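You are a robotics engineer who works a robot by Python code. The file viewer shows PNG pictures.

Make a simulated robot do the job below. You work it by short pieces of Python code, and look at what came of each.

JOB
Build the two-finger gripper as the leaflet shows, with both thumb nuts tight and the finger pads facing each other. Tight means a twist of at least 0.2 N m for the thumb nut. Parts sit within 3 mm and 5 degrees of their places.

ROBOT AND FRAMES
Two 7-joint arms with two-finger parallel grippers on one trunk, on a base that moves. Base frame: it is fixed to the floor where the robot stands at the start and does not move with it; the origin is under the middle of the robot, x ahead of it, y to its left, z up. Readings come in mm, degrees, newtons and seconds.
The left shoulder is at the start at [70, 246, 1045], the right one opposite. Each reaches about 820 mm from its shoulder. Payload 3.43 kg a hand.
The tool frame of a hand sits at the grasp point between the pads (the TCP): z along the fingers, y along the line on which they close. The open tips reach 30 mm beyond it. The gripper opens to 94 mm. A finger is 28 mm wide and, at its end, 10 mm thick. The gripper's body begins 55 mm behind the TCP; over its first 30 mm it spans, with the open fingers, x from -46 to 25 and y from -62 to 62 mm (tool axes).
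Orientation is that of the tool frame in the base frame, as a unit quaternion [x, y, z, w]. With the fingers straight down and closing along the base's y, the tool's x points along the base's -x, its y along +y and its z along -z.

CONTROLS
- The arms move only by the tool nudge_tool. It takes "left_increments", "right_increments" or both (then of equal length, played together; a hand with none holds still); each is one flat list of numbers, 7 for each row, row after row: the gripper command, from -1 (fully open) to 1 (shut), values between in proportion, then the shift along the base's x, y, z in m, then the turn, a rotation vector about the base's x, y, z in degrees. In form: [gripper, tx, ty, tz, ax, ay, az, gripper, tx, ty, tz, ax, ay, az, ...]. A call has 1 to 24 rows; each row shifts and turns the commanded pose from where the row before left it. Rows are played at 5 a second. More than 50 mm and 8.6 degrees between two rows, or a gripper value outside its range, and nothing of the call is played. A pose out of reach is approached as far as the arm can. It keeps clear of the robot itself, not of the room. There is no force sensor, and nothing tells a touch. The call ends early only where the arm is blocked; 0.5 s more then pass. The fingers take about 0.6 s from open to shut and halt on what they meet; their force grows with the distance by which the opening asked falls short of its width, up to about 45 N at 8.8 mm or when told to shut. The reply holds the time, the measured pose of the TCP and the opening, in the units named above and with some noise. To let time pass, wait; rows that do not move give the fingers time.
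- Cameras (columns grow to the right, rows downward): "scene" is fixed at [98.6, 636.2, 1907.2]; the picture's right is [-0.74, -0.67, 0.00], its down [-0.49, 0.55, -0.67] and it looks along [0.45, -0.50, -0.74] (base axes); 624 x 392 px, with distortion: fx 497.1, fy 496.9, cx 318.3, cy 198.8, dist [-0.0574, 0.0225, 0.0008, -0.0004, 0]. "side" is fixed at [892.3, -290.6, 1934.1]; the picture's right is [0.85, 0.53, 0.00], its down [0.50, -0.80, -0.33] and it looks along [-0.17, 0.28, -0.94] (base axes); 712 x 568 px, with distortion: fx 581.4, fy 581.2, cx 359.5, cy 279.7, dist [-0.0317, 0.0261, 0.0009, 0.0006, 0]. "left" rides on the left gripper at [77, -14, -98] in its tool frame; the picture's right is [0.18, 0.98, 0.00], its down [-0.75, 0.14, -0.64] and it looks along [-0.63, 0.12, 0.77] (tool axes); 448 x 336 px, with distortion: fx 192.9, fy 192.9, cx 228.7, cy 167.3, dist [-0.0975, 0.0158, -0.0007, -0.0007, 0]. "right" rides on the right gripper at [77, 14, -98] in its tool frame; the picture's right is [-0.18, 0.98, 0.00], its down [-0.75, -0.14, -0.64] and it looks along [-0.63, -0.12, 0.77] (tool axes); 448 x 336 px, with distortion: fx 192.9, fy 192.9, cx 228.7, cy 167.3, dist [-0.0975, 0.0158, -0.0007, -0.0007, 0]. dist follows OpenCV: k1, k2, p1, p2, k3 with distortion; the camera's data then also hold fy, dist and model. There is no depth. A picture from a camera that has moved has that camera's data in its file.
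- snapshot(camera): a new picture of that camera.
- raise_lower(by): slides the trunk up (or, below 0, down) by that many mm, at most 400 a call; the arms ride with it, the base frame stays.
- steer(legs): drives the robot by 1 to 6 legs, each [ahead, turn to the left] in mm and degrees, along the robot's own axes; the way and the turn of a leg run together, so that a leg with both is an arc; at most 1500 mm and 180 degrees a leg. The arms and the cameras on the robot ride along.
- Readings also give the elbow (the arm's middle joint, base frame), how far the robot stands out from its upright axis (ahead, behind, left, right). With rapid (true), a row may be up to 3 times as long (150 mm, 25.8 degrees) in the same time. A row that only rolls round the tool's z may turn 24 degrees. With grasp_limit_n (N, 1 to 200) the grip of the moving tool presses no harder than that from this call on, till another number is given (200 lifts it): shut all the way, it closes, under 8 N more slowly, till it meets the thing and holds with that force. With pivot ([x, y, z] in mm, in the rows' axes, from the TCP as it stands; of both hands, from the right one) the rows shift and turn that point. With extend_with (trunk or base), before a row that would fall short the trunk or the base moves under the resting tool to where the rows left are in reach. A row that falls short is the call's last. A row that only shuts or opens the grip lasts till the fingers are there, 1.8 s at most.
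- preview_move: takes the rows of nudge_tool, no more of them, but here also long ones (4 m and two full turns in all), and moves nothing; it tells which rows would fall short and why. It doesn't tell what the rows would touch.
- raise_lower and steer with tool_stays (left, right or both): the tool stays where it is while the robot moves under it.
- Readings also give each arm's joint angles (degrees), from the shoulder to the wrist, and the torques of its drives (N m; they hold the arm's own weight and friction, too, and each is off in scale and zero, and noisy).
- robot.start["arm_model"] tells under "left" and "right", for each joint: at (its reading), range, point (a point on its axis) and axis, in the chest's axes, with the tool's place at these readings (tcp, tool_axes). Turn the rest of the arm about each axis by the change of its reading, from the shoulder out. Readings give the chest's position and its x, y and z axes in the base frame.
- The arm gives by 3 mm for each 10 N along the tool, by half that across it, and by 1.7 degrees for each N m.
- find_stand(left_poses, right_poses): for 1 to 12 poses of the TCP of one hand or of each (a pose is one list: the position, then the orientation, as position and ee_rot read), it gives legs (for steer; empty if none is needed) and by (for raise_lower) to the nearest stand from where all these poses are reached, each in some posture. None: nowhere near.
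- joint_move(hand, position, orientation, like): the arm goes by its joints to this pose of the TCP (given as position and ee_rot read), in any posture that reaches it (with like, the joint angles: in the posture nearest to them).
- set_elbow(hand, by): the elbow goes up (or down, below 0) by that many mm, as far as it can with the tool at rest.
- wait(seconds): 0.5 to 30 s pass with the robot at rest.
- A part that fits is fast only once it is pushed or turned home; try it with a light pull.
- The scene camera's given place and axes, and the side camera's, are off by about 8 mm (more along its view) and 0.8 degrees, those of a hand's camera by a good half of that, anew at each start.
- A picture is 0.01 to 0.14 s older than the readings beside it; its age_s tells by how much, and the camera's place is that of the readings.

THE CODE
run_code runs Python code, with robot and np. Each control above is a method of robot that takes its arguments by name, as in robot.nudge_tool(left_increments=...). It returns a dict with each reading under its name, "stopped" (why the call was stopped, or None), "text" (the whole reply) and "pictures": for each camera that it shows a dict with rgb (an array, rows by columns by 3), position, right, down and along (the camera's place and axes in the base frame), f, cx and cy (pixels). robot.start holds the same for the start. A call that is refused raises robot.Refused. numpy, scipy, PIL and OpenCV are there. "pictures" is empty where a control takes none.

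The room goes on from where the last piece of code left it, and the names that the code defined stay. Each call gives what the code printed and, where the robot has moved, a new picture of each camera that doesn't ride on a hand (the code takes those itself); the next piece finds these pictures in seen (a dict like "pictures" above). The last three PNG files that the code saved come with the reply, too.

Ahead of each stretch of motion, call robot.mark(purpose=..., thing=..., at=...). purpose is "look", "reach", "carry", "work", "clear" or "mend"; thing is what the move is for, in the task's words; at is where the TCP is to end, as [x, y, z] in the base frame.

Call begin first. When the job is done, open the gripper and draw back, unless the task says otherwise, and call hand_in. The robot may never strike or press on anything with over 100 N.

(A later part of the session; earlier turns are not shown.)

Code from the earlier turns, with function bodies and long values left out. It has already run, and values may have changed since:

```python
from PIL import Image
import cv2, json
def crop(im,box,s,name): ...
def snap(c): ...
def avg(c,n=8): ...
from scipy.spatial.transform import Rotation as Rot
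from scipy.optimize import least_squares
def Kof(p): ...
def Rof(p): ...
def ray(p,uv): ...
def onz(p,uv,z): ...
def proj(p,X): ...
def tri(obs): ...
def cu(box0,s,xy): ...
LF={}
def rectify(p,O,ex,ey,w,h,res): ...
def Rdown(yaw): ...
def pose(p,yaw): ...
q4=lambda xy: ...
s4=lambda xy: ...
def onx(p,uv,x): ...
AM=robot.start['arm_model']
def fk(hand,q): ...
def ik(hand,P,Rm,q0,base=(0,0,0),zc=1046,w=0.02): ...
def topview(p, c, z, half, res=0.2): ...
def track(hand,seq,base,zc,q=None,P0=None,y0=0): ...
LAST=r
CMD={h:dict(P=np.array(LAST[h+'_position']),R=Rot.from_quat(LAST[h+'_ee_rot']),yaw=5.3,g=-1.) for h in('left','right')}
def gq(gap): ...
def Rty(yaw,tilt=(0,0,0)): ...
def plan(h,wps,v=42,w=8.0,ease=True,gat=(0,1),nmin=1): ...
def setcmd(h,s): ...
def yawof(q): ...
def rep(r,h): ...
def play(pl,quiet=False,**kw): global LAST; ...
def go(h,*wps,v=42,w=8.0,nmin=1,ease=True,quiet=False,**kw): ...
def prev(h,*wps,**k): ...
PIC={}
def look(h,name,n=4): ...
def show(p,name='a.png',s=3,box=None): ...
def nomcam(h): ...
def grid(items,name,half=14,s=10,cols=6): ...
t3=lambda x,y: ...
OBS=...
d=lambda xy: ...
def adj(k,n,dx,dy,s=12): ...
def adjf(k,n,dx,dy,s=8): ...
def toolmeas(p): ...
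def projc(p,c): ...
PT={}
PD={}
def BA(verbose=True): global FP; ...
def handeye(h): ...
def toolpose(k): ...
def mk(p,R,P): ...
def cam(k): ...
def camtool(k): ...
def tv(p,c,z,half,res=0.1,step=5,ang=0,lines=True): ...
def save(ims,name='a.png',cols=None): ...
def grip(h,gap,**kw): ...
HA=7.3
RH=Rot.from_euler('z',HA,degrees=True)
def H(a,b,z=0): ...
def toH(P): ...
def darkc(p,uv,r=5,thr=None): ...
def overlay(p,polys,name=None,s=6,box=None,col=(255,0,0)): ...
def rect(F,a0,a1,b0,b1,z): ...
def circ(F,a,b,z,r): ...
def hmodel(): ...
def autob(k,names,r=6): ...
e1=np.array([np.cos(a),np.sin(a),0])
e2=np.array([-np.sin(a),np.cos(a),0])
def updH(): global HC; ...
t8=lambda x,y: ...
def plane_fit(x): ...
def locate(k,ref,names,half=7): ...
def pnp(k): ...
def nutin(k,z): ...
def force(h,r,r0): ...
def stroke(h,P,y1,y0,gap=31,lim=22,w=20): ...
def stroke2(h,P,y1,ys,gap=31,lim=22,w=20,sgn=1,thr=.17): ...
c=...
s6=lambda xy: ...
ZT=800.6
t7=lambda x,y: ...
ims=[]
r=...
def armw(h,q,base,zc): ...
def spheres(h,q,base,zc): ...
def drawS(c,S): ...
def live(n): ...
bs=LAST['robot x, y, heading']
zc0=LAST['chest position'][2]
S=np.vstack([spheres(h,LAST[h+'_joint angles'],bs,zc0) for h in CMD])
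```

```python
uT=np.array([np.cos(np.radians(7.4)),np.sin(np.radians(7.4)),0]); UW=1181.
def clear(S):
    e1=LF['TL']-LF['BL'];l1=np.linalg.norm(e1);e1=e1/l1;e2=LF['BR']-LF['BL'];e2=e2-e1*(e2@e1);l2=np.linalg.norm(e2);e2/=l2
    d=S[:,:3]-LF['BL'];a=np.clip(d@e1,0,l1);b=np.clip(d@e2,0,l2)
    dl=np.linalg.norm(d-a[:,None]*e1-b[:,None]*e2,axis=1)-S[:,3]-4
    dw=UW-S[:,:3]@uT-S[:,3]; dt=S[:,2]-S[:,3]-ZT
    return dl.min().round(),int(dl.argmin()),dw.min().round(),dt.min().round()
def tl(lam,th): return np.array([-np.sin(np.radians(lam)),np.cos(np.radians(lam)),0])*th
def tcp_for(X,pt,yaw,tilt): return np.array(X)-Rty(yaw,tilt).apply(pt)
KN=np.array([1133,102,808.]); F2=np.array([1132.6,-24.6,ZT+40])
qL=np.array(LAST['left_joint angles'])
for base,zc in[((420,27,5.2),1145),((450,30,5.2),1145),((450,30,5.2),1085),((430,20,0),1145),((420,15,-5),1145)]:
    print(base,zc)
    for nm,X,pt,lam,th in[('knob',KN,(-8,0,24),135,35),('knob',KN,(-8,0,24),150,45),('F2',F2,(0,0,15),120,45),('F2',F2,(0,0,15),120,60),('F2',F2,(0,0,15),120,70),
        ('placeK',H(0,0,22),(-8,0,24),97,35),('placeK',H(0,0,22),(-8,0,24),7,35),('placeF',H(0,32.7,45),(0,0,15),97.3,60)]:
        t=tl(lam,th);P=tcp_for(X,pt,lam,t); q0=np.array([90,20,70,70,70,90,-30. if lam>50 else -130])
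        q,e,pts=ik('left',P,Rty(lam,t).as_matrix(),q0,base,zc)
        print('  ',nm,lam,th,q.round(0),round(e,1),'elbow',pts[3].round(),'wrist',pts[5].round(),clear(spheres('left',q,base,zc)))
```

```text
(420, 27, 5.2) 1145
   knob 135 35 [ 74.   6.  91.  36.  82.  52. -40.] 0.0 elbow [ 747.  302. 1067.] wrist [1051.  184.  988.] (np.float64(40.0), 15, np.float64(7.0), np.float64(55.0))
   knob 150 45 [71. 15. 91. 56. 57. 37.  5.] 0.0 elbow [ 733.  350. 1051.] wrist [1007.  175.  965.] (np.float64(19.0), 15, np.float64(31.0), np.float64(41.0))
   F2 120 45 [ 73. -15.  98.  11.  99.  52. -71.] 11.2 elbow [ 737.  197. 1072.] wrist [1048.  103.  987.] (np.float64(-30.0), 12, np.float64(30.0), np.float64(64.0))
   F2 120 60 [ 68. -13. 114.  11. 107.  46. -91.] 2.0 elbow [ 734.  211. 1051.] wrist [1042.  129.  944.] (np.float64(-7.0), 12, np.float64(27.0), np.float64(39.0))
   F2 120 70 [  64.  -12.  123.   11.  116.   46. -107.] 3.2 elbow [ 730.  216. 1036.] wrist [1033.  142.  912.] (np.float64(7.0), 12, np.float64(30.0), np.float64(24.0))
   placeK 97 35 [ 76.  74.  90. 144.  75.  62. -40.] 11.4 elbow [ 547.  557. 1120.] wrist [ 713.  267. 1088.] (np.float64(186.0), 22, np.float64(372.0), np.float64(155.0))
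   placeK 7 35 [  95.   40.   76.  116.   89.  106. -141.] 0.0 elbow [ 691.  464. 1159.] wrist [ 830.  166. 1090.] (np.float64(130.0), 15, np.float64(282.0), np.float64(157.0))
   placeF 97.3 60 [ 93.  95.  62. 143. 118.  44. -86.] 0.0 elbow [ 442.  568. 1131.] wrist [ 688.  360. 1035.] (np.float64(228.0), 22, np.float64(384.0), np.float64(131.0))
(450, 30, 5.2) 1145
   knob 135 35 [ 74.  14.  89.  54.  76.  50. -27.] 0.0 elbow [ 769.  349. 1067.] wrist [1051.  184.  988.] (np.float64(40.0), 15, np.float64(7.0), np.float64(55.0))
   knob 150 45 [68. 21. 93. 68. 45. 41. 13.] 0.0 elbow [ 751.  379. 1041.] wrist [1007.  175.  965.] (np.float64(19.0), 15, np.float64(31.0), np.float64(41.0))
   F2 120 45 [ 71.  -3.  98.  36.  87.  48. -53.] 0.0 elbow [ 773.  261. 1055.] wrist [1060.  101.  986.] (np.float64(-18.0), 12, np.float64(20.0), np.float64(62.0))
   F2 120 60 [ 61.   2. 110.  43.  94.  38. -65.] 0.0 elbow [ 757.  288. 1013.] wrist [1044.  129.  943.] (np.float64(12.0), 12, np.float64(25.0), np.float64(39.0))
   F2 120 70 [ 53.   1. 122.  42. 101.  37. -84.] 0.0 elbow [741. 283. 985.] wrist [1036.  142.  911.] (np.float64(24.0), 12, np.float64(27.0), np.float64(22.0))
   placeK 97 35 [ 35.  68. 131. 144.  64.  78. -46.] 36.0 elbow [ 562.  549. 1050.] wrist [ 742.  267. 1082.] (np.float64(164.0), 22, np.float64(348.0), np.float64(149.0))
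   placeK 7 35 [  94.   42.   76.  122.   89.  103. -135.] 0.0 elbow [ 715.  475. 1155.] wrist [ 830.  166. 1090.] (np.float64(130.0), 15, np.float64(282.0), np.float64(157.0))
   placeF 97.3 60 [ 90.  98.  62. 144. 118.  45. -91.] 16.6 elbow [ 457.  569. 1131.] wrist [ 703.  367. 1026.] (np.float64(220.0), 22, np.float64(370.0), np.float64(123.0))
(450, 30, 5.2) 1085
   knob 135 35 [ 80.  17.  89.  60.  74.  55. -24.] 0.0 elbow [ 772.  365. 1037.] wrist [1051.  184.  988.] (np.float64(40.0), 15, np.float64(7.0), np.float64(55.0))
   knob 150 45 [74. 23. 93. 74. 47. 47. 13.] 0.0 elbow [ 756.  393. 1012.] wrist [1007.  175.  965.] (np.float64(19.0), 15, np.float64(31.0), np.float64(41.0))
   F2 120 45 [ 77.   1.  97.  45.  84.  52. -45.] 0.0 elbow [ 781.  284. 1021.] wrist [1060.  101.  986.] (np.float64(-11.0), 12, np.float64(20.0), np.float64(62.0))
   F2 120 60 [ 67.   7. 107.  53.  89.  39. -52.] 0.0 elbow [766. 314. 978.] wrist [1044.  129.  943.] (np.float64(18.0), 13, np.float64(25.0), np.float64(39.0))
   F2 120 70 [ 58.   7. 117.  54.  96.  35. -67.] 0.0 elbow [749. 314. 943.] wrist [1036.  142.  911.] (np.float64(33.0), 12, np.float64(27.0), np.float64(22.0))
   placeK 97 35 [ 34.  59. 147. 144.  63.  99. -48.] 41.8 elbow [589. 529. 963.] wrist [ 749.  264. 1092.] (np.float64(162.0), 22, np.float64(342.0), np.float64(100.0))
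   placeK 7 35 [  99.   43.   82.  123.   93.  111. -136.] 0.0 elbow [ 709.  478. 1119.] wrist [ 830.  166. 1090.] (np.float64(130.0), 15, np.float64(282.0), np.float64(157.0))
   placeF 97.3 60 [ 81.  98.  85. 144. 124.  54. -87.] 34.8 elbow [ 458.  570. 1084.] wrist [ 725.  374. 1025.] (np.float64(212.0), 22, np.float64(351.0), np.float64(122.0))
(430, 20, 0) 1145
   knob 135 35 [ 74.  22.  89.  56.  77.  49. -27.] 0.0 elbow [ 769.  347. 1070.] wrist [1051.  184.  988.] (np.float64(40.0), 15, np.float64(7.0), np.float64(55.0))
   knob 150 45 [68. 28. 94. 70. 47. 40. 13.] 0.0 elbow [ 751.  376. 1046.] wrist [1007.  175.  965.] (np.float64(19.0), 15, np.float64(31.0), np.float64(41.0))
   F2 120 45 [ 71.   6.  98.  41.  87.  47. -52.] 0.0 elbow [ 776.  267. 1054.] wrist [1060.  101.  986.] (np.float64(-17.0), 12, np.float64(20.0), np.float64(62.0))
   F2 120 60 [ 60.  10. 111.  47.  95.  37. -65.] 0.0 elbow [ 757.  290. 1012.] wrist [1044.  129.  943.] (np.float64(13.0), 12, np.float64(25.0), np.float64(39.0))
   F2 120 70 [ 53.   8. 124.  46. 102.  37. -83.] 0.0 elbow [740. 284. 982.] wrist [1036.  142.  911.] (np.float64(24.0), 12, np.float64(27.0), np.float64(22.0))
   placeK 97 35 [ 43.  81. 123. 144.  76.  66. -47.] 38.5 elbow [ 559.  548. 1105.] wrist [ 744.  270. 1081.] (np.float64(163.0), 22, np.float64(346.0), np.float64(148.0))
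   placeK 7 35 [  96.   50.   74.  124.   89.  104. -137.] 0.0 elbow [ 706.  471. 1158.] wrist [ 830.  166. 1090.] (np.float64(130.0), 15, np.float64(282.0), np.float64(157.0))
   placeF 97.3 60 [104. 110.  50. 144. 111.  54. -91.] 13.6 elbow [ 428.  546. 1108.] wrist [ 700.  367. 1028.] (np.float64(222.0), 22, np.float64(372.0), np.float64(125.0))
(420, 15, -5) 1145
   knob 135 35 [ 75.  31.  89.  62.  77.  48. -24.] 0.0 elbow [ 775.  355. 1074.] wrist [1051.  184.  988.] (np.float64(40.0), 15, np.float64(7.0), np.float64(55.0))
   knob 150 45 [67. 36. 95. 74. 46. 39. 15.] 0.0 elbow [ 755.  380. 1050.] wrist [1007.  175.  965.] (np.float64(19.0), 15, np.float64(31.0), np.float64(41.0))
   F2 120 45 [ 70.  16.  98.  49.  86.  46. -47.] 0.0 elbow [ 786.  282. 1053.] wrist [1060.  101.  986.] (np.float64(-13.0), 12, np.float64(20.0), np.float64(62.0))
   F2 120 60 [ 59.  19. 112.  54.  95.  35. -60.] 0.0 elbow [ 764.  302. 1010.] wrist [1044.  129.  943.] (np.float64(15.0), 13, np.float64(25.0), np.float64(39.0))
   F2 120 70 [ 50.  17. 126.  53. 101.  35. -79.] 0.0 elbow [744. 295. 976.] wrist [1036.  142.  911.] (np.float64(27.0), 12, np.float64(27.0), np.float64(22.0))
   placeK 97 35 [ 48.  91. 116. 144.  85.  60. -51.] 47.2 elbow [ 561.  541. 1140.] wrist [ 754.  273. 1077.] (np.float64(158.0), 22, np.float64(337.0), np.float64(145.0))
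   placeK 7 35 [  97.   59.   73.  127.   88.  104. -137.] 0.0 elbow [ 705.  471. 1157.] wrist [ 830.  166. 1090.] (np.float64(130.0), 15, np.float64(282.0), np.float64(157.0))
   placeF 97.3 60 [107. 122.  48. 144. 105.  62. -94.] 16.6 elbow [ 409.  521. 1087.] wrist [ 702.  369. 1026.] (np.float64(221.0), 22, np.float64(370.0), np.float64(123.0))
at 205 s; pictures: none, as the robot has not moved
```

```python
def ikswivel(h,P,Rm,base,zc,j3,q0):
    Rb=Rot.from_euler('z',base[2],degrees=True).as_matrix(); Pc=Rb.T@(np.array(P)-[base[0],base[1],zc]); Rc=Rb.T@Rm
    rg=np.array(AM[h]['range'])
    def f(q):
        p,R,_=fk(h,q); return np.r_[p-Pc,Rot.from_matrix(R@Rc.T).as_rotvec()*300,(q[2]-j3)*.5,.003*(q-q0)]
    s=least_squares(f,np.clip(q0,rg[:,0]+.1,rg[:,1]-.1),bounds=(rg[:,0],rg[:,1])); return s.x,np.linalg.norm(s.fun[:6])
for base,zc in[((490,34,5.2),1050),((490,34,0),1050),((470,25,-8),1050),((480,87,-3),1050),((470,130,-5),1050)]:
    print(base,zc)
    for nm,X,pt,lam,th in[('knob',KN,(-8,0,24),138,40),('F2',F2,(0,0,15),120,60),('F2',F2,(0,0,15),120,70),('placeK',H(0,0,22),(-8,0,24),7,40)]:
        t=tl(lam,th);P=tcp_for(X,pt,lam,t); q0=np.array([80,20,90,60,80,60,-40. if lam>50 else -130]); out=[]
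        for j3 in(60,80,100,120):
            q,e=ikswivel('left',P,Rty(lam,t).as_matrix(),base,zc,j3,q0); out.append((j3,round(e),int(clear(spheres('left',q,base,zc))[0]),q[[3,4,5,6]].round().astype(int).tolist()))
        print('  ',nm,th,[int(v) for v in clear(spheres('left',q,base,zc))[2:]],out)
```

```text
(490, 34, 5.2) 1050
   knob 40 [16, 48] [(60, 0, 40, [81, 91, 32, 2]), (80, 0, 40, [81, 72, 46, -2]), (100, 0, 40, [81, 55, 59, -9]), (120, 0, 40, [81, 39, 72, -19])]
   F2 60 [25, 39] [(60, 0, 20, [72, 160, 13, -64]), (80, 0, 23, [72, 107, 22, -33]), (100, 0, 23, [72, 81, 35, -31]), (120, 0, 23, [72, 62, 49, -38])]
   F2 70 [27, 22] [(60, 1, 36, [73, 164, 10, -81]), (80, 0, 37, [73, 140, 12, -64]), (100, 0, 37, [73, 97, 23, -43]), (120, 0, 37, [73, 75, 36, -45])]
   placeK 40 [267, 94] [(60, 0, 114, [128, 121, 97, -140]), (80, 0, 114, [128, 105, 109, -133]), (100, 0, 114, [128, 89, 122, -131]), (120, 0, 114, [128, 68, 143, -136])]
(490, 34, 0) 1050
   knob 40 [16, 48] [(60, 0, 40, [88, 83, 33, 8]), (80, 0, 40, [88, 67, 47, 3]), (100, 0, 40, [88, 54, 59, -5]), (120, 0, 40, [88, 40, 71, -14])]
   F2 60 [25, 39] [(60, 0, 22, [80, 147, 9, -50]), (80, 0, 23, [80, 97, 20, -22]), (100, 0, 23, [80, 77, 33, -23]), (120, 0, 23, [80, 60, 47, -31])]
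   F2 70 [27, 22] [(60, 1, 36, [81, 164, 6, -79]), (80, 0, 37, [81, 128, 8, -50]), (100, 0, 37, [81, 90, 20, -32]), (120, 0, 37, [81, 72, 34, -37])]
   placeK 40 [267, 109] [(60, 0, 114, [133, 118, 97, -136]), (80, 0, 114, [133, 105, 108, -130]), (100, 0, 114, [133, 92, 119, -128]), (120, 0, 114, [133, 76, 135, -130])]
(470, 25, -8) 1050
   knob 40 [16, 48] [(60, 0, 40, [93, 78, 36, 8]), (80, 0, 40, [93, 67, 47, 3]), (100, 0, 40, [93, 57, 57, -3]), (120, 0, 40, [93, 46, 67, -11])]
   F2 60 [25, 39] [(60, 0, 23, [85, 133, 9, -40]), (80, 0, 23, [85, 95, 20, -19]), (100, 0, 23, [85, 78, 31, -21]), (120, 0, 23, [85, 65, 43, -27])]
   F2 70 [27, 22] [(60, 2, 36, [86, 164, 5, -80]), (80, 0, 37, [86, 130, 7, -51]), (100, 0, 37, [86, 93, 17, -31]), (120, 0, 37, [86, 77, 29, -33])]
   placeK 40 [267, 138] [(60, 0, 114, [137, 109, 105, -134]), (80, 0, 114, [137, 101, 112, -131]), (100, 0, 114, [137, 93, 119, -130]), (120, 0, 114, [137, 84, 129, -130])]
(480, 87, -3) 1050
   knob 40 [16, 48] [(60, 0, 40, [86, 79, 34, 16]), (80, 0, 40, [86, 63, 48, 9]), (100, 0, 40, [86, 50, 60, 1]), (120, 0, 40, [86, 35, 72, -10])]
   F2 60 [25, 39] [(60, 0, 23, [75, 132, 7, -32]), (80, 0, 23, [75, 89, 20, -12]), (100, 0, 23, [75, 71, 33, -17]), (120, 0, 23, [75, 55, 46, -26])]
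   F2 70 [27, 22] [(60, 1, 36, [77, 164, 2, -74]), (80, 0, 37, [76, 104, 6, -23]), (100, 0, 37, [76, 80, 19, -21]), (120, 0, 37, [76, 65, 32, -30])]
   placeK 40 [267, 93] [(60, 0, 114, [129, 126, 89, -131]), (80, 0, 114, [129, 109, 100, -123]), (100, 0, 114, [129, 94, 114, -119]), (120, 0, 114, [129, 74, 133, -122])]
(470, 130, -5) 1050
   knob 40 [16, 48] [(60, 0, 40, [82, 78, 35, 19]), (80, 0, 40, [82, 62, 48, 12]), (100, 0, 40, [82, 47, 61, 3]), (120, 0, 40, [81, 32, 73, -8])]
   F2 60 [25, 39] [(60, 0, 23, [69, 128, 8, -26]), (80, 0, 23, [69, 88, 20, -9]), (100, 0, 23, [69, 69, 33, -15]), (120, 0, 23, [69, 53, 45, -25])]
   F2 70 [27, 22] [(60, 0, 37, [70, 90, -7, 17]), (80, 0, 37, [70, 93, 6, -11]), (100, 0, 37, [70, 76, 18, -16]), (120, 0, 37, [70, 62, 31, -28])]
   placeK 40 [254, 82] [(60, 0, 114, [124, 132, 85, -129]), (80, 0, 114, [124, 112, 96, -119]), (100, 0, 114, [124, 94, 111, -115]), (120, 0, 114, [124, 71, 133, -118])]
at 205 s; pictures: none, as the robot has not moved
```

```python
print(KN,F2)
print({k:v for k,v in LAST.items() if k not in('pictures','text')})
for n in ['scene','side']:
    Image.fromarray(cv2.resize(robot.snapshot(camera=n)['pictures'][n]['rgb'],None,fx=2,fy=2,interpolation=cv2.INTER_CUBIC)).save(n+'.png')
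```

```text
[1133.  102.  808.] [1132.6  -24.6  840.6]
{'stopped': None, 'clock': 204.6, 'left_position': [649.7, 381.1, 1009.6], 'left_ee_rot': [-0.497, 0.867, 0.0, -0.001], 'left_finger_gap': 44.2, 'left_joint angles': [146.9, 74.6, 38.2, 120.4, 70.0, 105.4, -119.8], 'left_joint torques': [10.25, -8.6, 10.28, -1.58, 0.01, 0.02, 0.07], 'left_elbow': [353.1, 544.9, 1214.3], 'right_position': [750.9, 156.4, 975.0], 'right_ee_rot': [0.071, 0.997, 0.0, -0.001], 'right_finger_gap': 33.1, 'right_joint angles': [117.8, -9.7, 56.2, 68.3, -23.8, -82.4, 98.6], 'right_joint torques': [16.98, 3.91, 5.85, -4.96, 0.11, -0.08, 0.19], 'right_elbow': [604.8, -134.1, 1262.5], "right joints allow a turn about the tool's z of": [80.0, -310.0], 'trunk travel left (down, up)': [-726.0, 114.0], 'robot x, y, heading': [262.7, 13.1, 5.2], 'stands out': [555.0, 272.0, 595.0, 309.0], 'chest position': [263.3, 12.0, 1145.5], 'chest axes': [[0.9957, 0.0926, -0.0003], [-0.0926, 0.9957, -0.0002], [0.0003, 0.0002, 1.0]]}
at 205 s; pictures: scene.png, side.png
```

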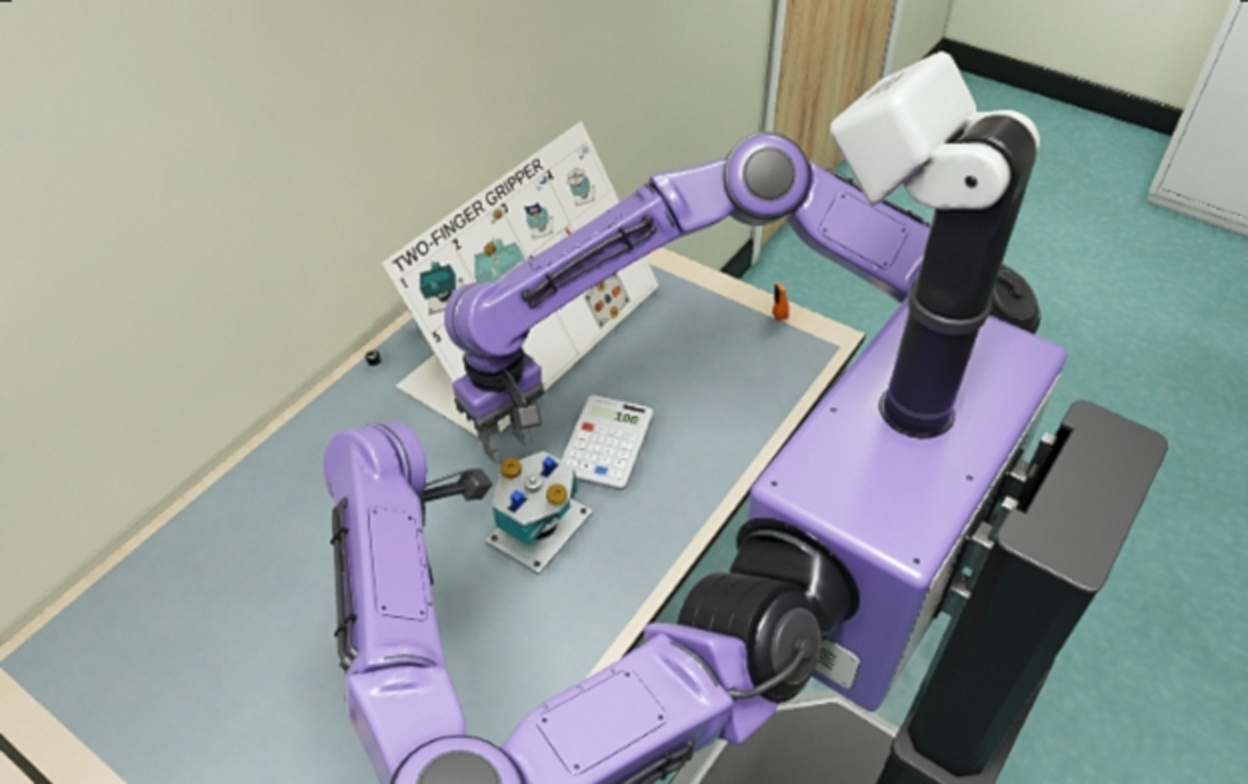

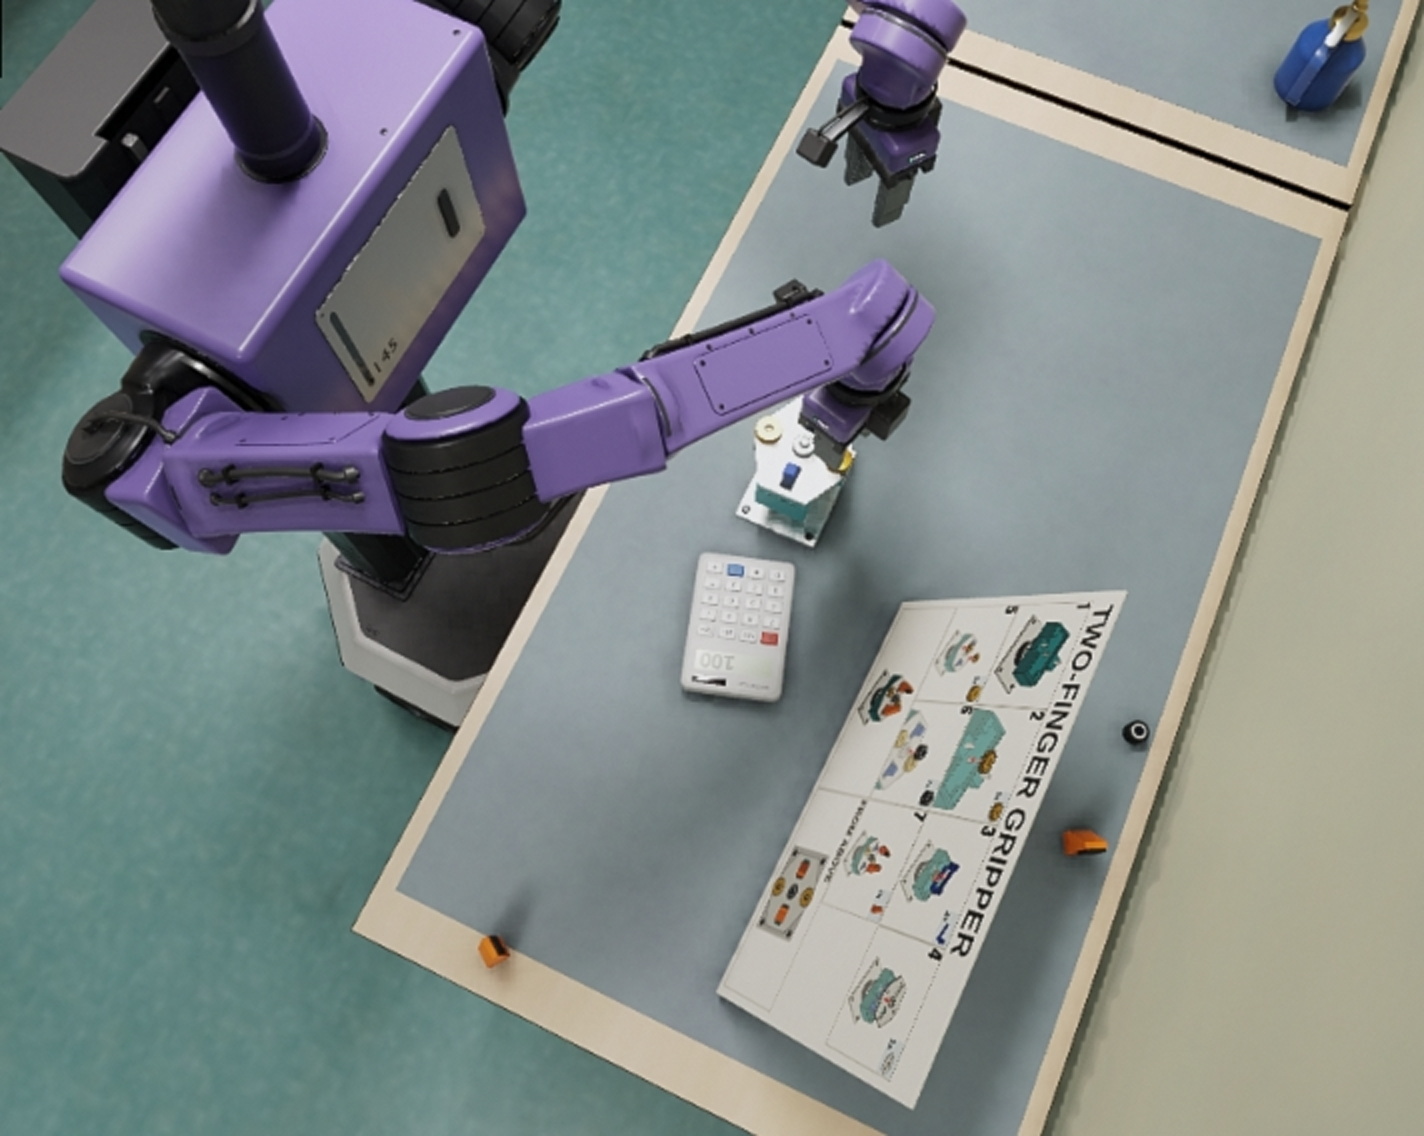

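```python
p=look('right','R27',6)
show('R27','a.png',3)
for k in ['R22','R23','R24','R25','R26','R27']:
    print(k,toolpose(k)[1].round(1),np.round(PIC[k]['cmd']['right']['yaw'],1),list(OBS.get(k,{})))
c=live('side')
e1=(LF['TR']-LF['TL']);e1/=np.linalg.norm(e1);e2=LF['BL']-LF['TL'];e2-=e1*(e2@e1);e2/=np.linalg.norm(e2)
Image.fromarray(rectify(c,LF['TL'],e1,e2,420,300,.3)).save('b.png')
```

```text
Traceback (most recent call last):
  File "code78", line 4, in <module>
    print(k,toolpose(k)[1].round(1),np.round(PIC[k]['cmd']['right']['yaw'],1),list(OBS.get(k,{})))
                                             ~~~~~~~~~~~~~^^^^^^^^^
KeyError: 'right'
at 205 s; pictures: a.png
```

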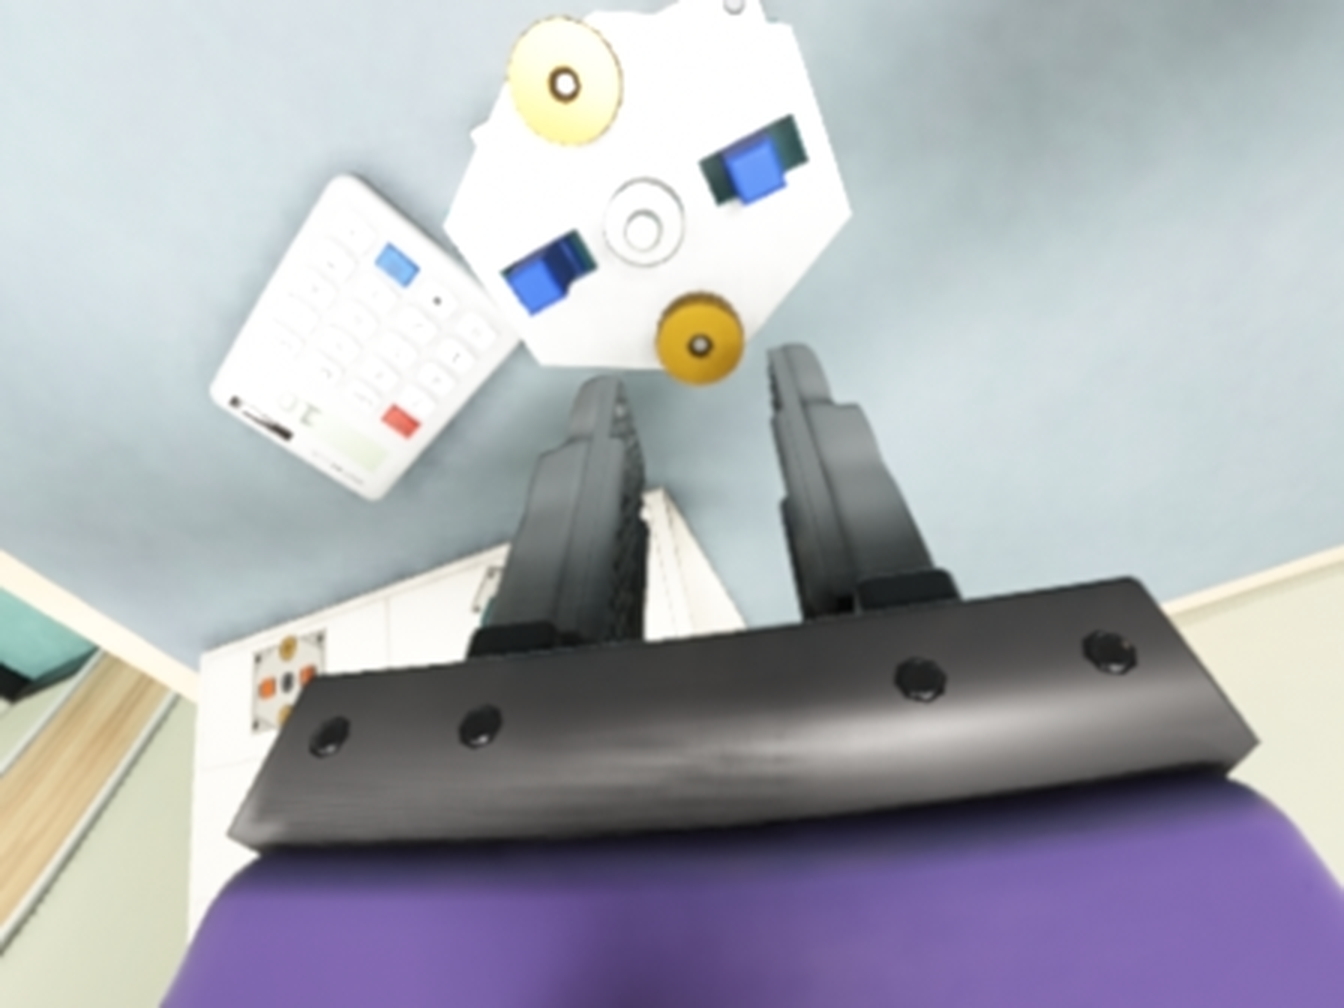

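```python
for k in ['R22','R23','R24','R25','R26','R27']:
    print(k,toolpose(k)[1].round(1),PIC[k]['cmd'].get('yaw'),OBS.get(k,{}),PD.get(k))
c=live('side')
e1=(LF['TR']-LF['TL']);e1/=np.linalg.norm(e1);e2=LF['BL']-LF['TL'];e2-=e1*(e2@e1);e2/=np.linalg.norm(e2)
Image.fromarray(rectify(c,LF['TL'],e1,e2,420,300,.3)).save('b.png')
ims=[tv(cam('R27'),H(0,0),H(0,0,z)[2],48,.1,ang=HA) for z in (22,)]
save(ims,'a.png')
```

```text
R22 [751.6 157.2 933.8] -48.0 {} None
R23 [749.5 157.6 933.4] -48.0 {} None
R24 [751.1 157.4 934. ] -48.0 {} None
R25 [752.3 157.4 927.9] 5.0 {} None
R26 [751.8 157.2 974.3] -8.5 {} None
R27 [751.8 157.2 974.3] -8.5 {} None
at 205 s; pictures: b.png, a.png
```

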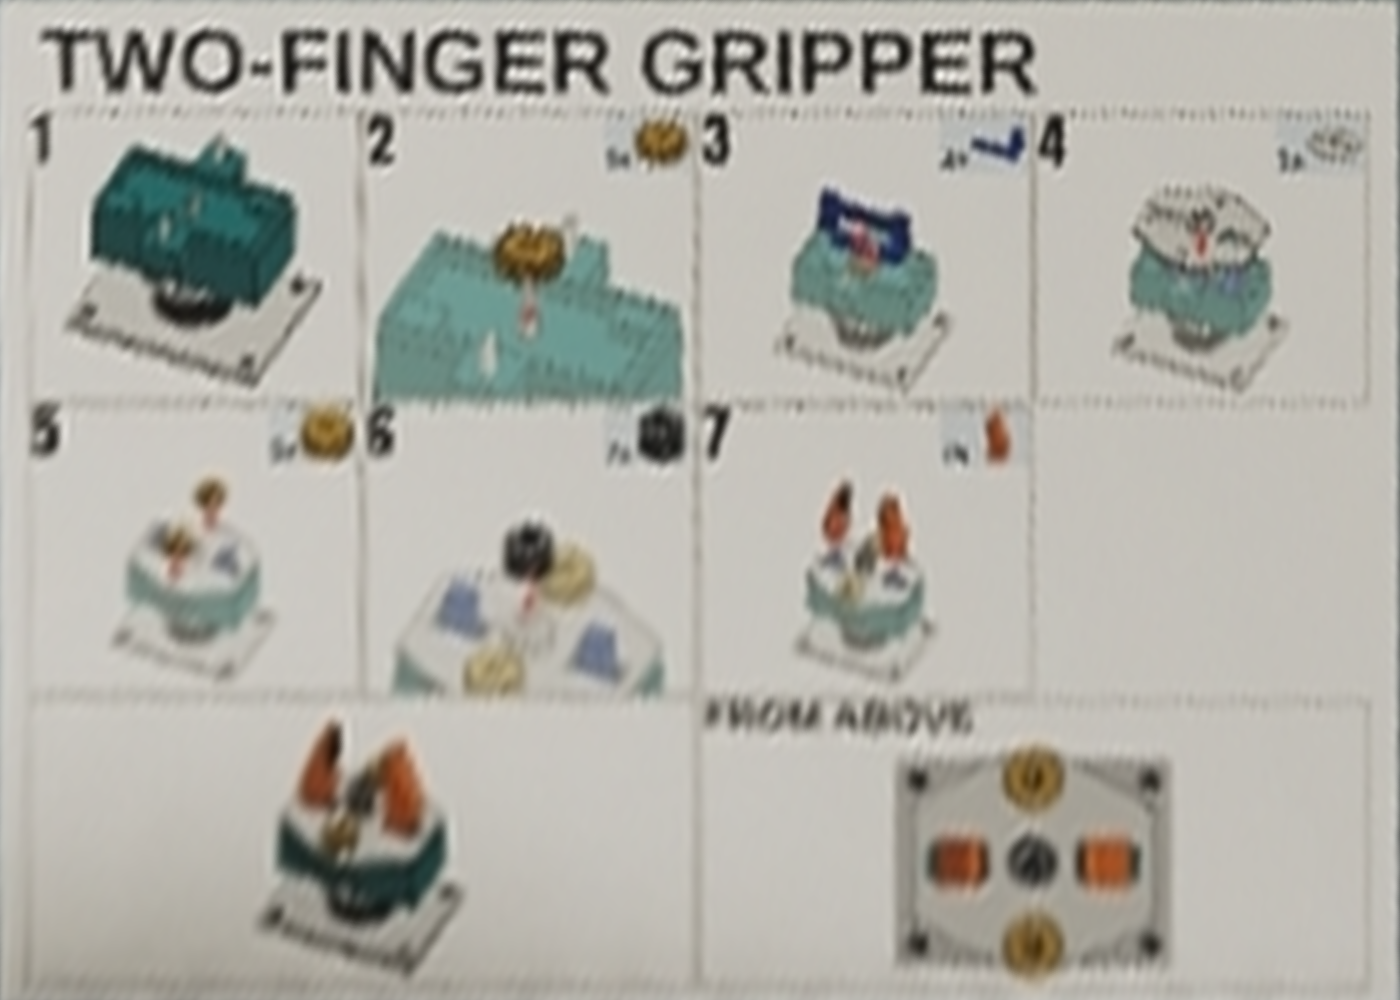

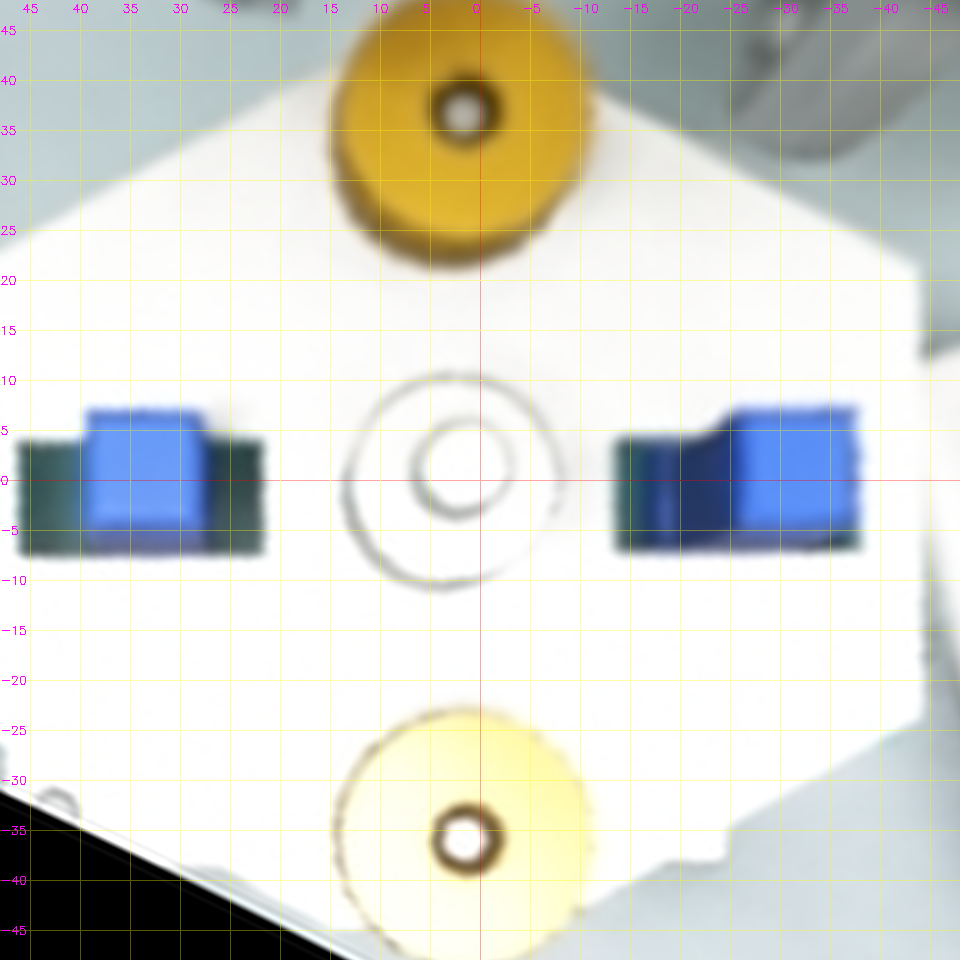

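```python
print({k:list(v) for k,v in OBS.items() if k[0]=='R'})
c=cam('R27')
def cen(c,X,half=5,mode='bright',thr=None):
    im=rectify(c,np.array(X)+[half,half,0],np.array([0,-1,0.]),np.array([-1,0,0.]),2*half,2*half,.05).astype(float)
    return im
ims=[]
for n in ['studN','studF','blue','red','bNL']:
    ims.append(tv(c,PT[n],PT[n][2],10,.05,step=2,ang=HA))
save(ims,'a.png',3)
```

```text
{'R1': ['pinion', 'nutA', 'bNR', 'bNL', 'bFR', 'blue', 'red', 'cH1', 'cH2', 'nutB', 'pin', 'tc', 'mc'], 'R2': ['blue', 'red', 'cH1', 'cH2', 'nutB', 'tc', 'mc', 'r2post'], 'R3': ['cH2', 'nutB', 'tc', 'mc', 'r2post'], 'R6': ['studN', 'studF', 'pin2', 'hFR', 'hNL', 'eNR', 'eNL', 'eFR', 'eFL', 'nutA'], 'R12': ['bFL', 'bFR', 'hFL', 'hFR', 'eFL', 'eFR', 'nutA', 'blue', 'red'], 'R9': ['cH1', 'cH2'], 'R10': ['cH1', 'cH2'], 'R13': ['bFL', 'bFR', 'blue', 'red', 'nutA'], 'R14': ['bFL', 'bFR', 'blue', 'red'], 'R15': ['bFL', 'bFR', 'blue', 'red'], 'R18': ['bFL', 'studN'], 'R19': ['bFL', 'studN']}
at 205 s; pictures: a.png
```

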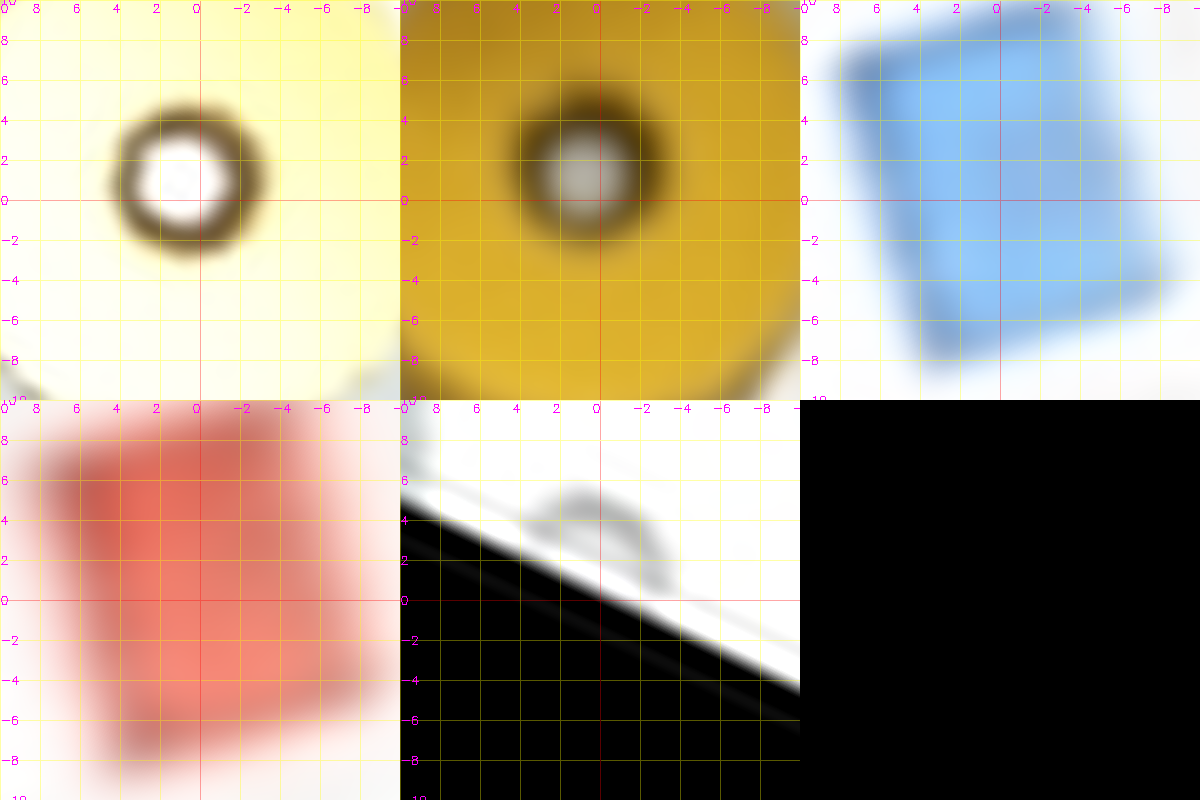

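```python
def obs_ab(k,n,da,db):
    OBS.setdefault(k,{})[n]=tuple(proj(cam(k),PT[n]+RH.apply([da,db,0]))[0])
for n,d in dict(studN=(.95,.85),studF=(1.25,.75),blue=(1.1,-.2),red=(.9,-.1)).items(): obs_ab('R27',n,*d)
pnp('R27');print(PD['R27'],PIC['R27']['res'])
c=cam('R27')
ims=[tv(c,H(0,b),H(0,0,z)[2],13,.05,step=2,ang=HA) for b,z in ((32.6,22.3),(0,22),(-32.6,22.3),(0,14))]
ims+= [tv(cam('R25'),H(0,b),H(0,0,z)[2],13,.05,step=2,ang=HA) for b,z in ((0,22),(0,14))]
save(ims,'a.png',3)
```

```text
[-0.8  -0.93 -0.59  0.05  0.02  0.02] {'studN': [-0.2, 0.0], 'studF': [-0.1, -0.0], 'blue': [0.2, -0.3], 'red': [0.2, 0.0]}
at 205 s; pictures: a.png
```

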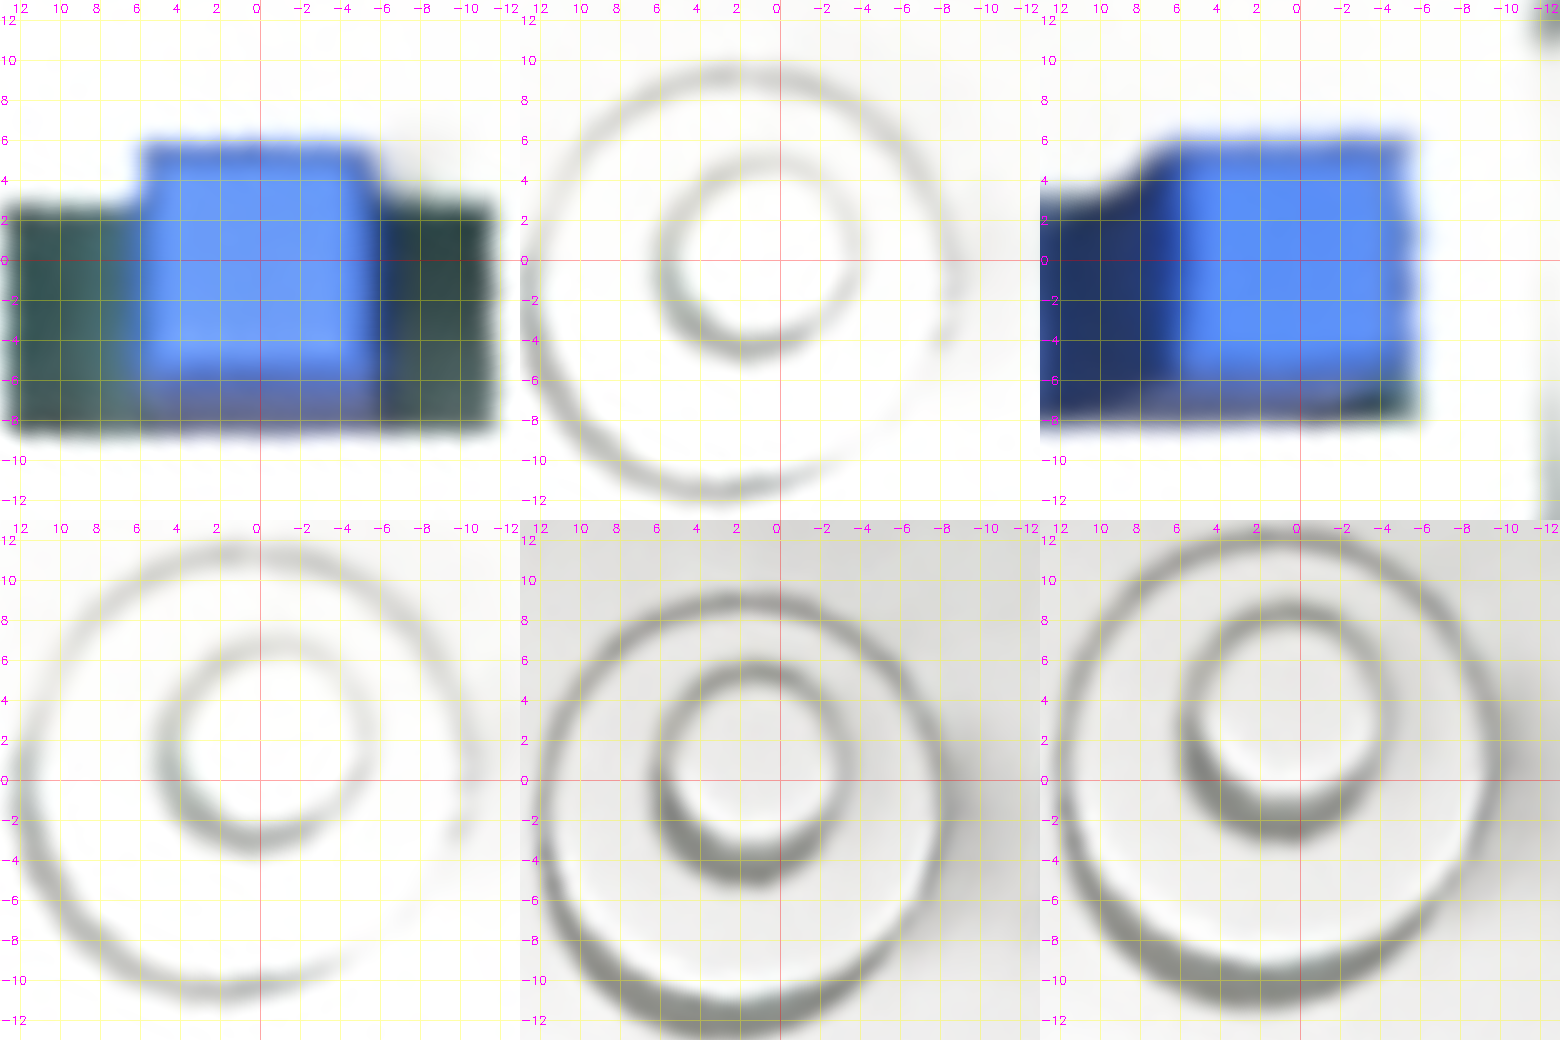

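```python
PEG=H(.6,.6,22); POSTL=H(.2,32.6,22.3); POSTR=H(.3,-32.4,22.3)
F1=np.array([719,-401.5,835.])
for k,p in PIC.items():
    if p['hand']!='right': continue
    c=cam(k); u=proj(c,F1)[0]; d=F1-c['position']
    if 0<u[0]<448 and 0<u[1]<336 and d@c['along']>.4*np.linalg.norm(d): print(k,u.round(),np.linalg.norm(d).round(),c['position'].round())
```

```text
R1 [103. 105.] 680.0 [ 545.  -19. 1369.]
R2 [148. 162.] 369.0 [ 609. -173. 1103.]
R3 [241. 199.] 233.0 [ 628. -249.  986.]
R4 [244. 235.] 206.0 [ 628. -249.  938.]
R5 [244. 235.] 205.0 [ 628. -249.  938.]
R16 [360. 171.] 236.0 [ 899. -345.  978.]
R17 [386. 207.] 213.0 [ 900. -345.  932.]
R18 [258. 282.] 666.0 [ 760.  231. 1040.]
R19 [258. 285.] 663.0 [ 762.  231. 1030.]
R20 [111. 273.] 649.0 [ 708.  218. 1027.]
R21 [111. 273.] 649.0 [ 707.  218. 1027.]
R22 [111. 273.] 649.0 [ 708.  218. 1027.]
R23 [112. 273.] 649.0 [ 707.  218. 1027.]
R24 [109. 272.] 648.0 [ 707.  218. 1028.]
at 205 s; pictures: none, as the robot has not moved
```

```python
def around(c,X,half=45,s=7):
    u=proj(c,X)[0]; x0=int(np.clip(u[0]-half,0,c['rgb'].shape[1]-2*half)); y0=int(np.clip(u[1]-half,0,c['rgb'].shape[0]-2*half)); return (x0,y0,x0+2*half,y0+2*half)
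def zoom(c,box,s=7,step=10):
    x0,y0,x1,y1=box
    im=cv2.resize(c['rgb'][y0:y1,x0:x1],None,fx=s,fy=s,interpolation=cv2.INTER_CUBIC)
    for x in range(-(-x0//step)*step,x1,step):
        i=int((x-x0+.5)*s); cv2.line(im,(i,0),(i,8),(255,0,255),1); cv2.putText(im,str(x),(i-12,20),0,.4,(255,0,255),1)
    for y in range(-(-y0//step)*step,y1,step):
        i=int((y-y0+.5)*s); cv2.line(im,(0,i),(8,i),(255,0,255),1); cv2.putText(im,str(y),(10,i+4),0,.4,(255,0,255),1)
    return im
ims=[zoom(cam(k),around(cam(k),F1,42)) for k in ['R2','R3','R4','R16','R17']]
sd=live('side'); sc=live('scene'); ims.append(zoom(sd,around(sd,F1,21),14))
save(ims,'a.png',3)
```

```text
at 205 s; pictures: a.png
```

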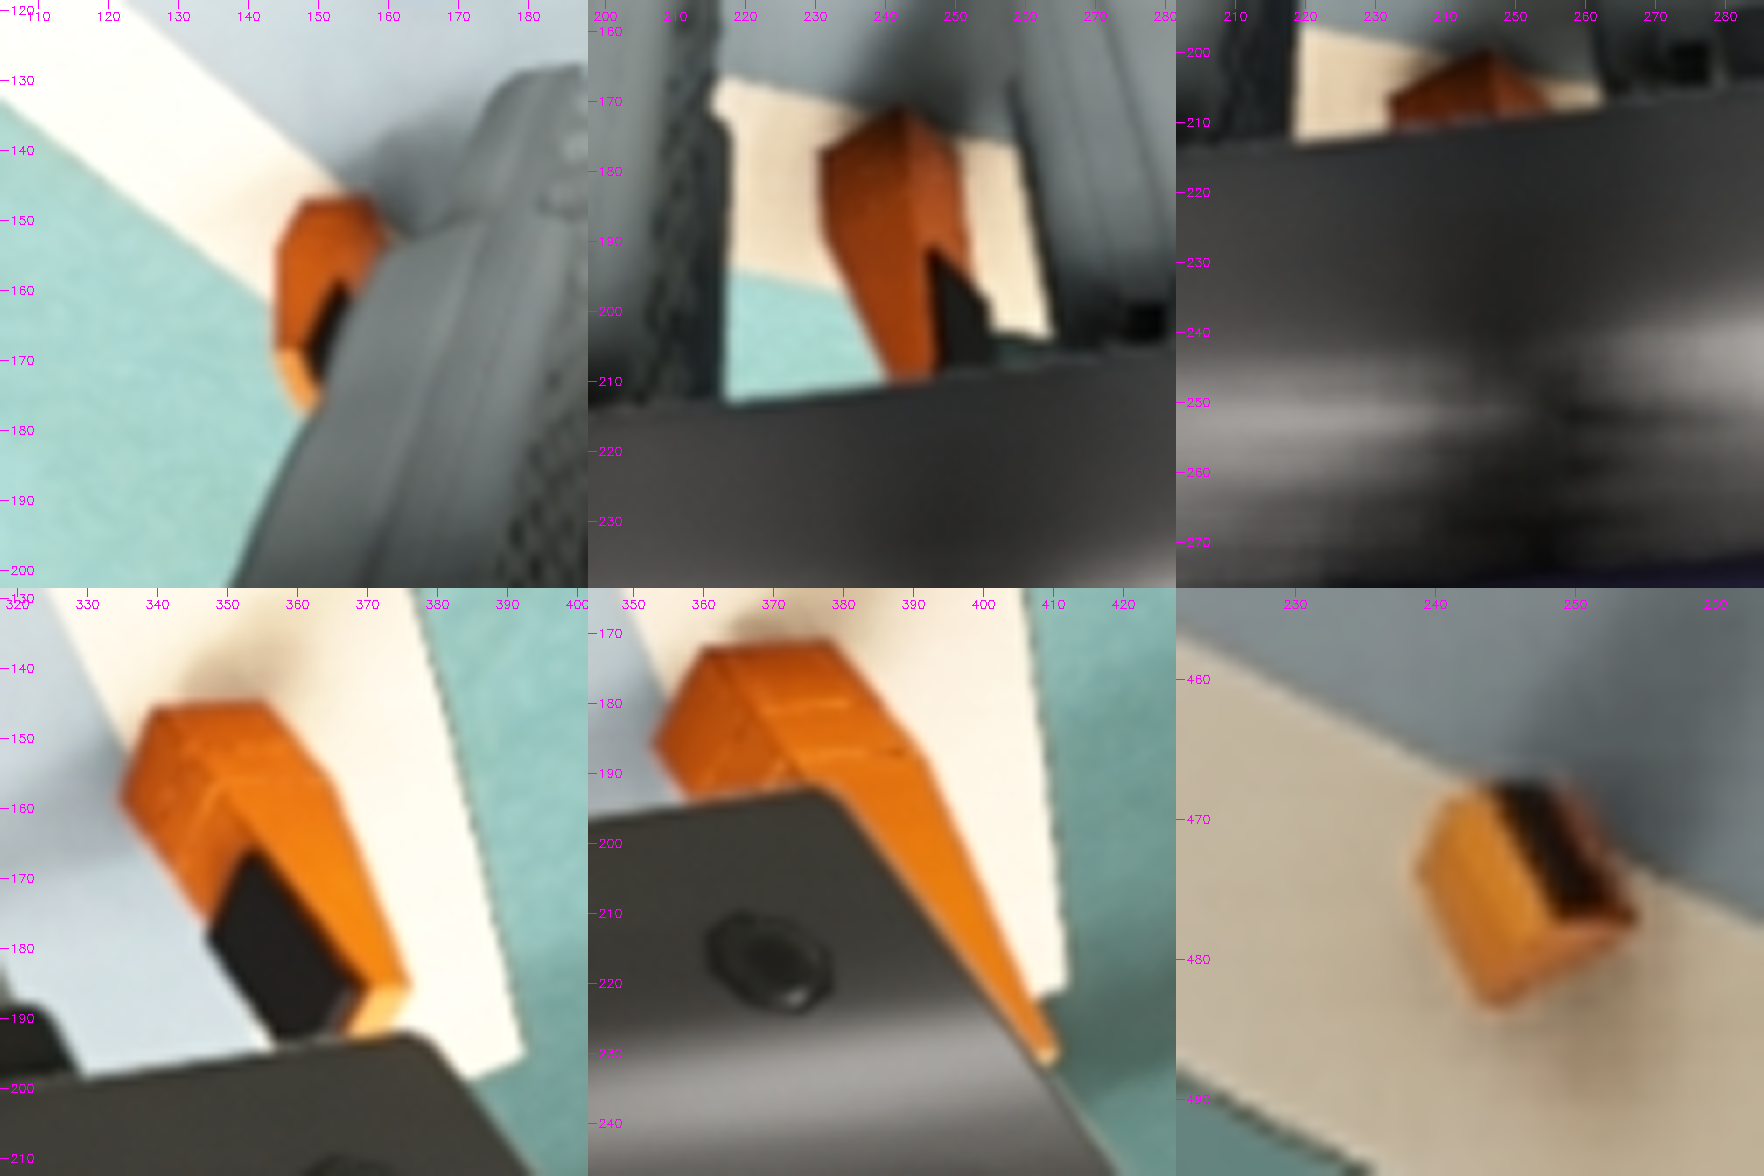

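```python
def fpt(x,name):
    cx,cy,ang,wn,wt,hk,ht,nt=x[:8]
    L={'bf-':(wn,-wt,0),'bb-':(-wn,-wt,0),'bf+':(wn,wt,0),'bb+':(-wn,wt,0),'k-':(-wn,-wt,hk),'k+':(-wn,wt,hk),'tb-':(nt,-wt,ht),'tb+':(nt,wt,ht),'tf-':(wn,-wt,ht),'tf+':(wn,wt,ht)}[name]
    return np.array([cx,cy,ZT])+Rot.from_euler('z',ang,degrees=True).apply(L)
FO={'R17':{'bf-':(360,172.2),'bb-':(378.3,170.8),'bf+':(352.5,185.7),'k-':(391.5,188),'tb-':(410.8,229)},
    'R16':{'bf-':(339.3,145.6),'bb-':(355.3,144.5),'bf+':(334.3,158.3),'k-':(365.2,156.5),'tb-':(376.2,185.3),'tf-':(370,185.5)},
    'R3':{'bf+':(243,170.5),'bb+':(230.5,177),'bf-':(250.5,178.5),'k+':(231,189)},
    'R2':{'bf+':(157.5,146.3),'bb+':(147.7,147),'tb+':(143.8,168.5)}}
CC={k:cam(k) for k in FO}
def res(x): return np.concatenate([proj(CC[k],fpt(x,n))[0]-u for k in FO for n,u in FO[k].items()])
s=least_squares(res,[719,-401,66,10,10,30,70,3],loss='soft_l1');print(s.x.round(2),s.fun.reshape(-1,2).round(1).tolist());FX1=s.x
def fmodel(O,R,wn=10,wt=10,hk=28,ht=70,nt=4,pad=(38,68,9,2.5)):
    P=[]
    for t in(-wt,wt): P.append([(wn,t,0),(-wn,t,0),(-wn,t,hk),(nt,t,ht),(wn,t,ht),(wn,t,0)])
    for n,z in((wn,0),(-wn,0),(-wn,hk),(nt,ht),(wn,ht)): P.append([(n,-wt,z),(n,wt,z)])
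    z0,z1,w,d=pad; P.append([(wn+d,-w,z0),(wn+d,w,z0),(wn+d,w,z1),(wn+d,-w,z1),(wn+d,-w,z0)])
    return [np.array(O)+R.apply(p) for p in P]
Rz=lambda a: Rot.from_euler('z',a,degrees=True)
M=fmodel([s.x[0],s.x[1],ZT],Rz(s.x[2]),*s.x[3:8])
save([overlay(cam(k),M,None,7,around(cam(k),F1,42)) for k in ['R2','R3','R16','R17']]+[overlay(sd,M,None,14,around(sd,F1,21)),overlay(sc,M,None,14,around(sc,F1,21))],'a.png',3)
```

```text
[ 720.18 -400.37   61.27    9.73    9.59   21.76   64.09    3.11] [[-0.0, 0.4], [-0.3, 1.2], [-0.1, 0.8], [0.0, -0.0], [-0.7, 0.7], [-0.1, -0.7], [-0.2, 0.2], [-0.3, -0.0], [-0.0, -0.4], [0.6, -0.6], [0.1, -0.5], [-0.2, 0.3], [-0.1, 0.4], [0.1, 1.0], [-0.3, 0.4], [0.2, 0.4], [0.1, 0.1], [-0.4, 0.3]]
at 205 s; pictures: a.png
```

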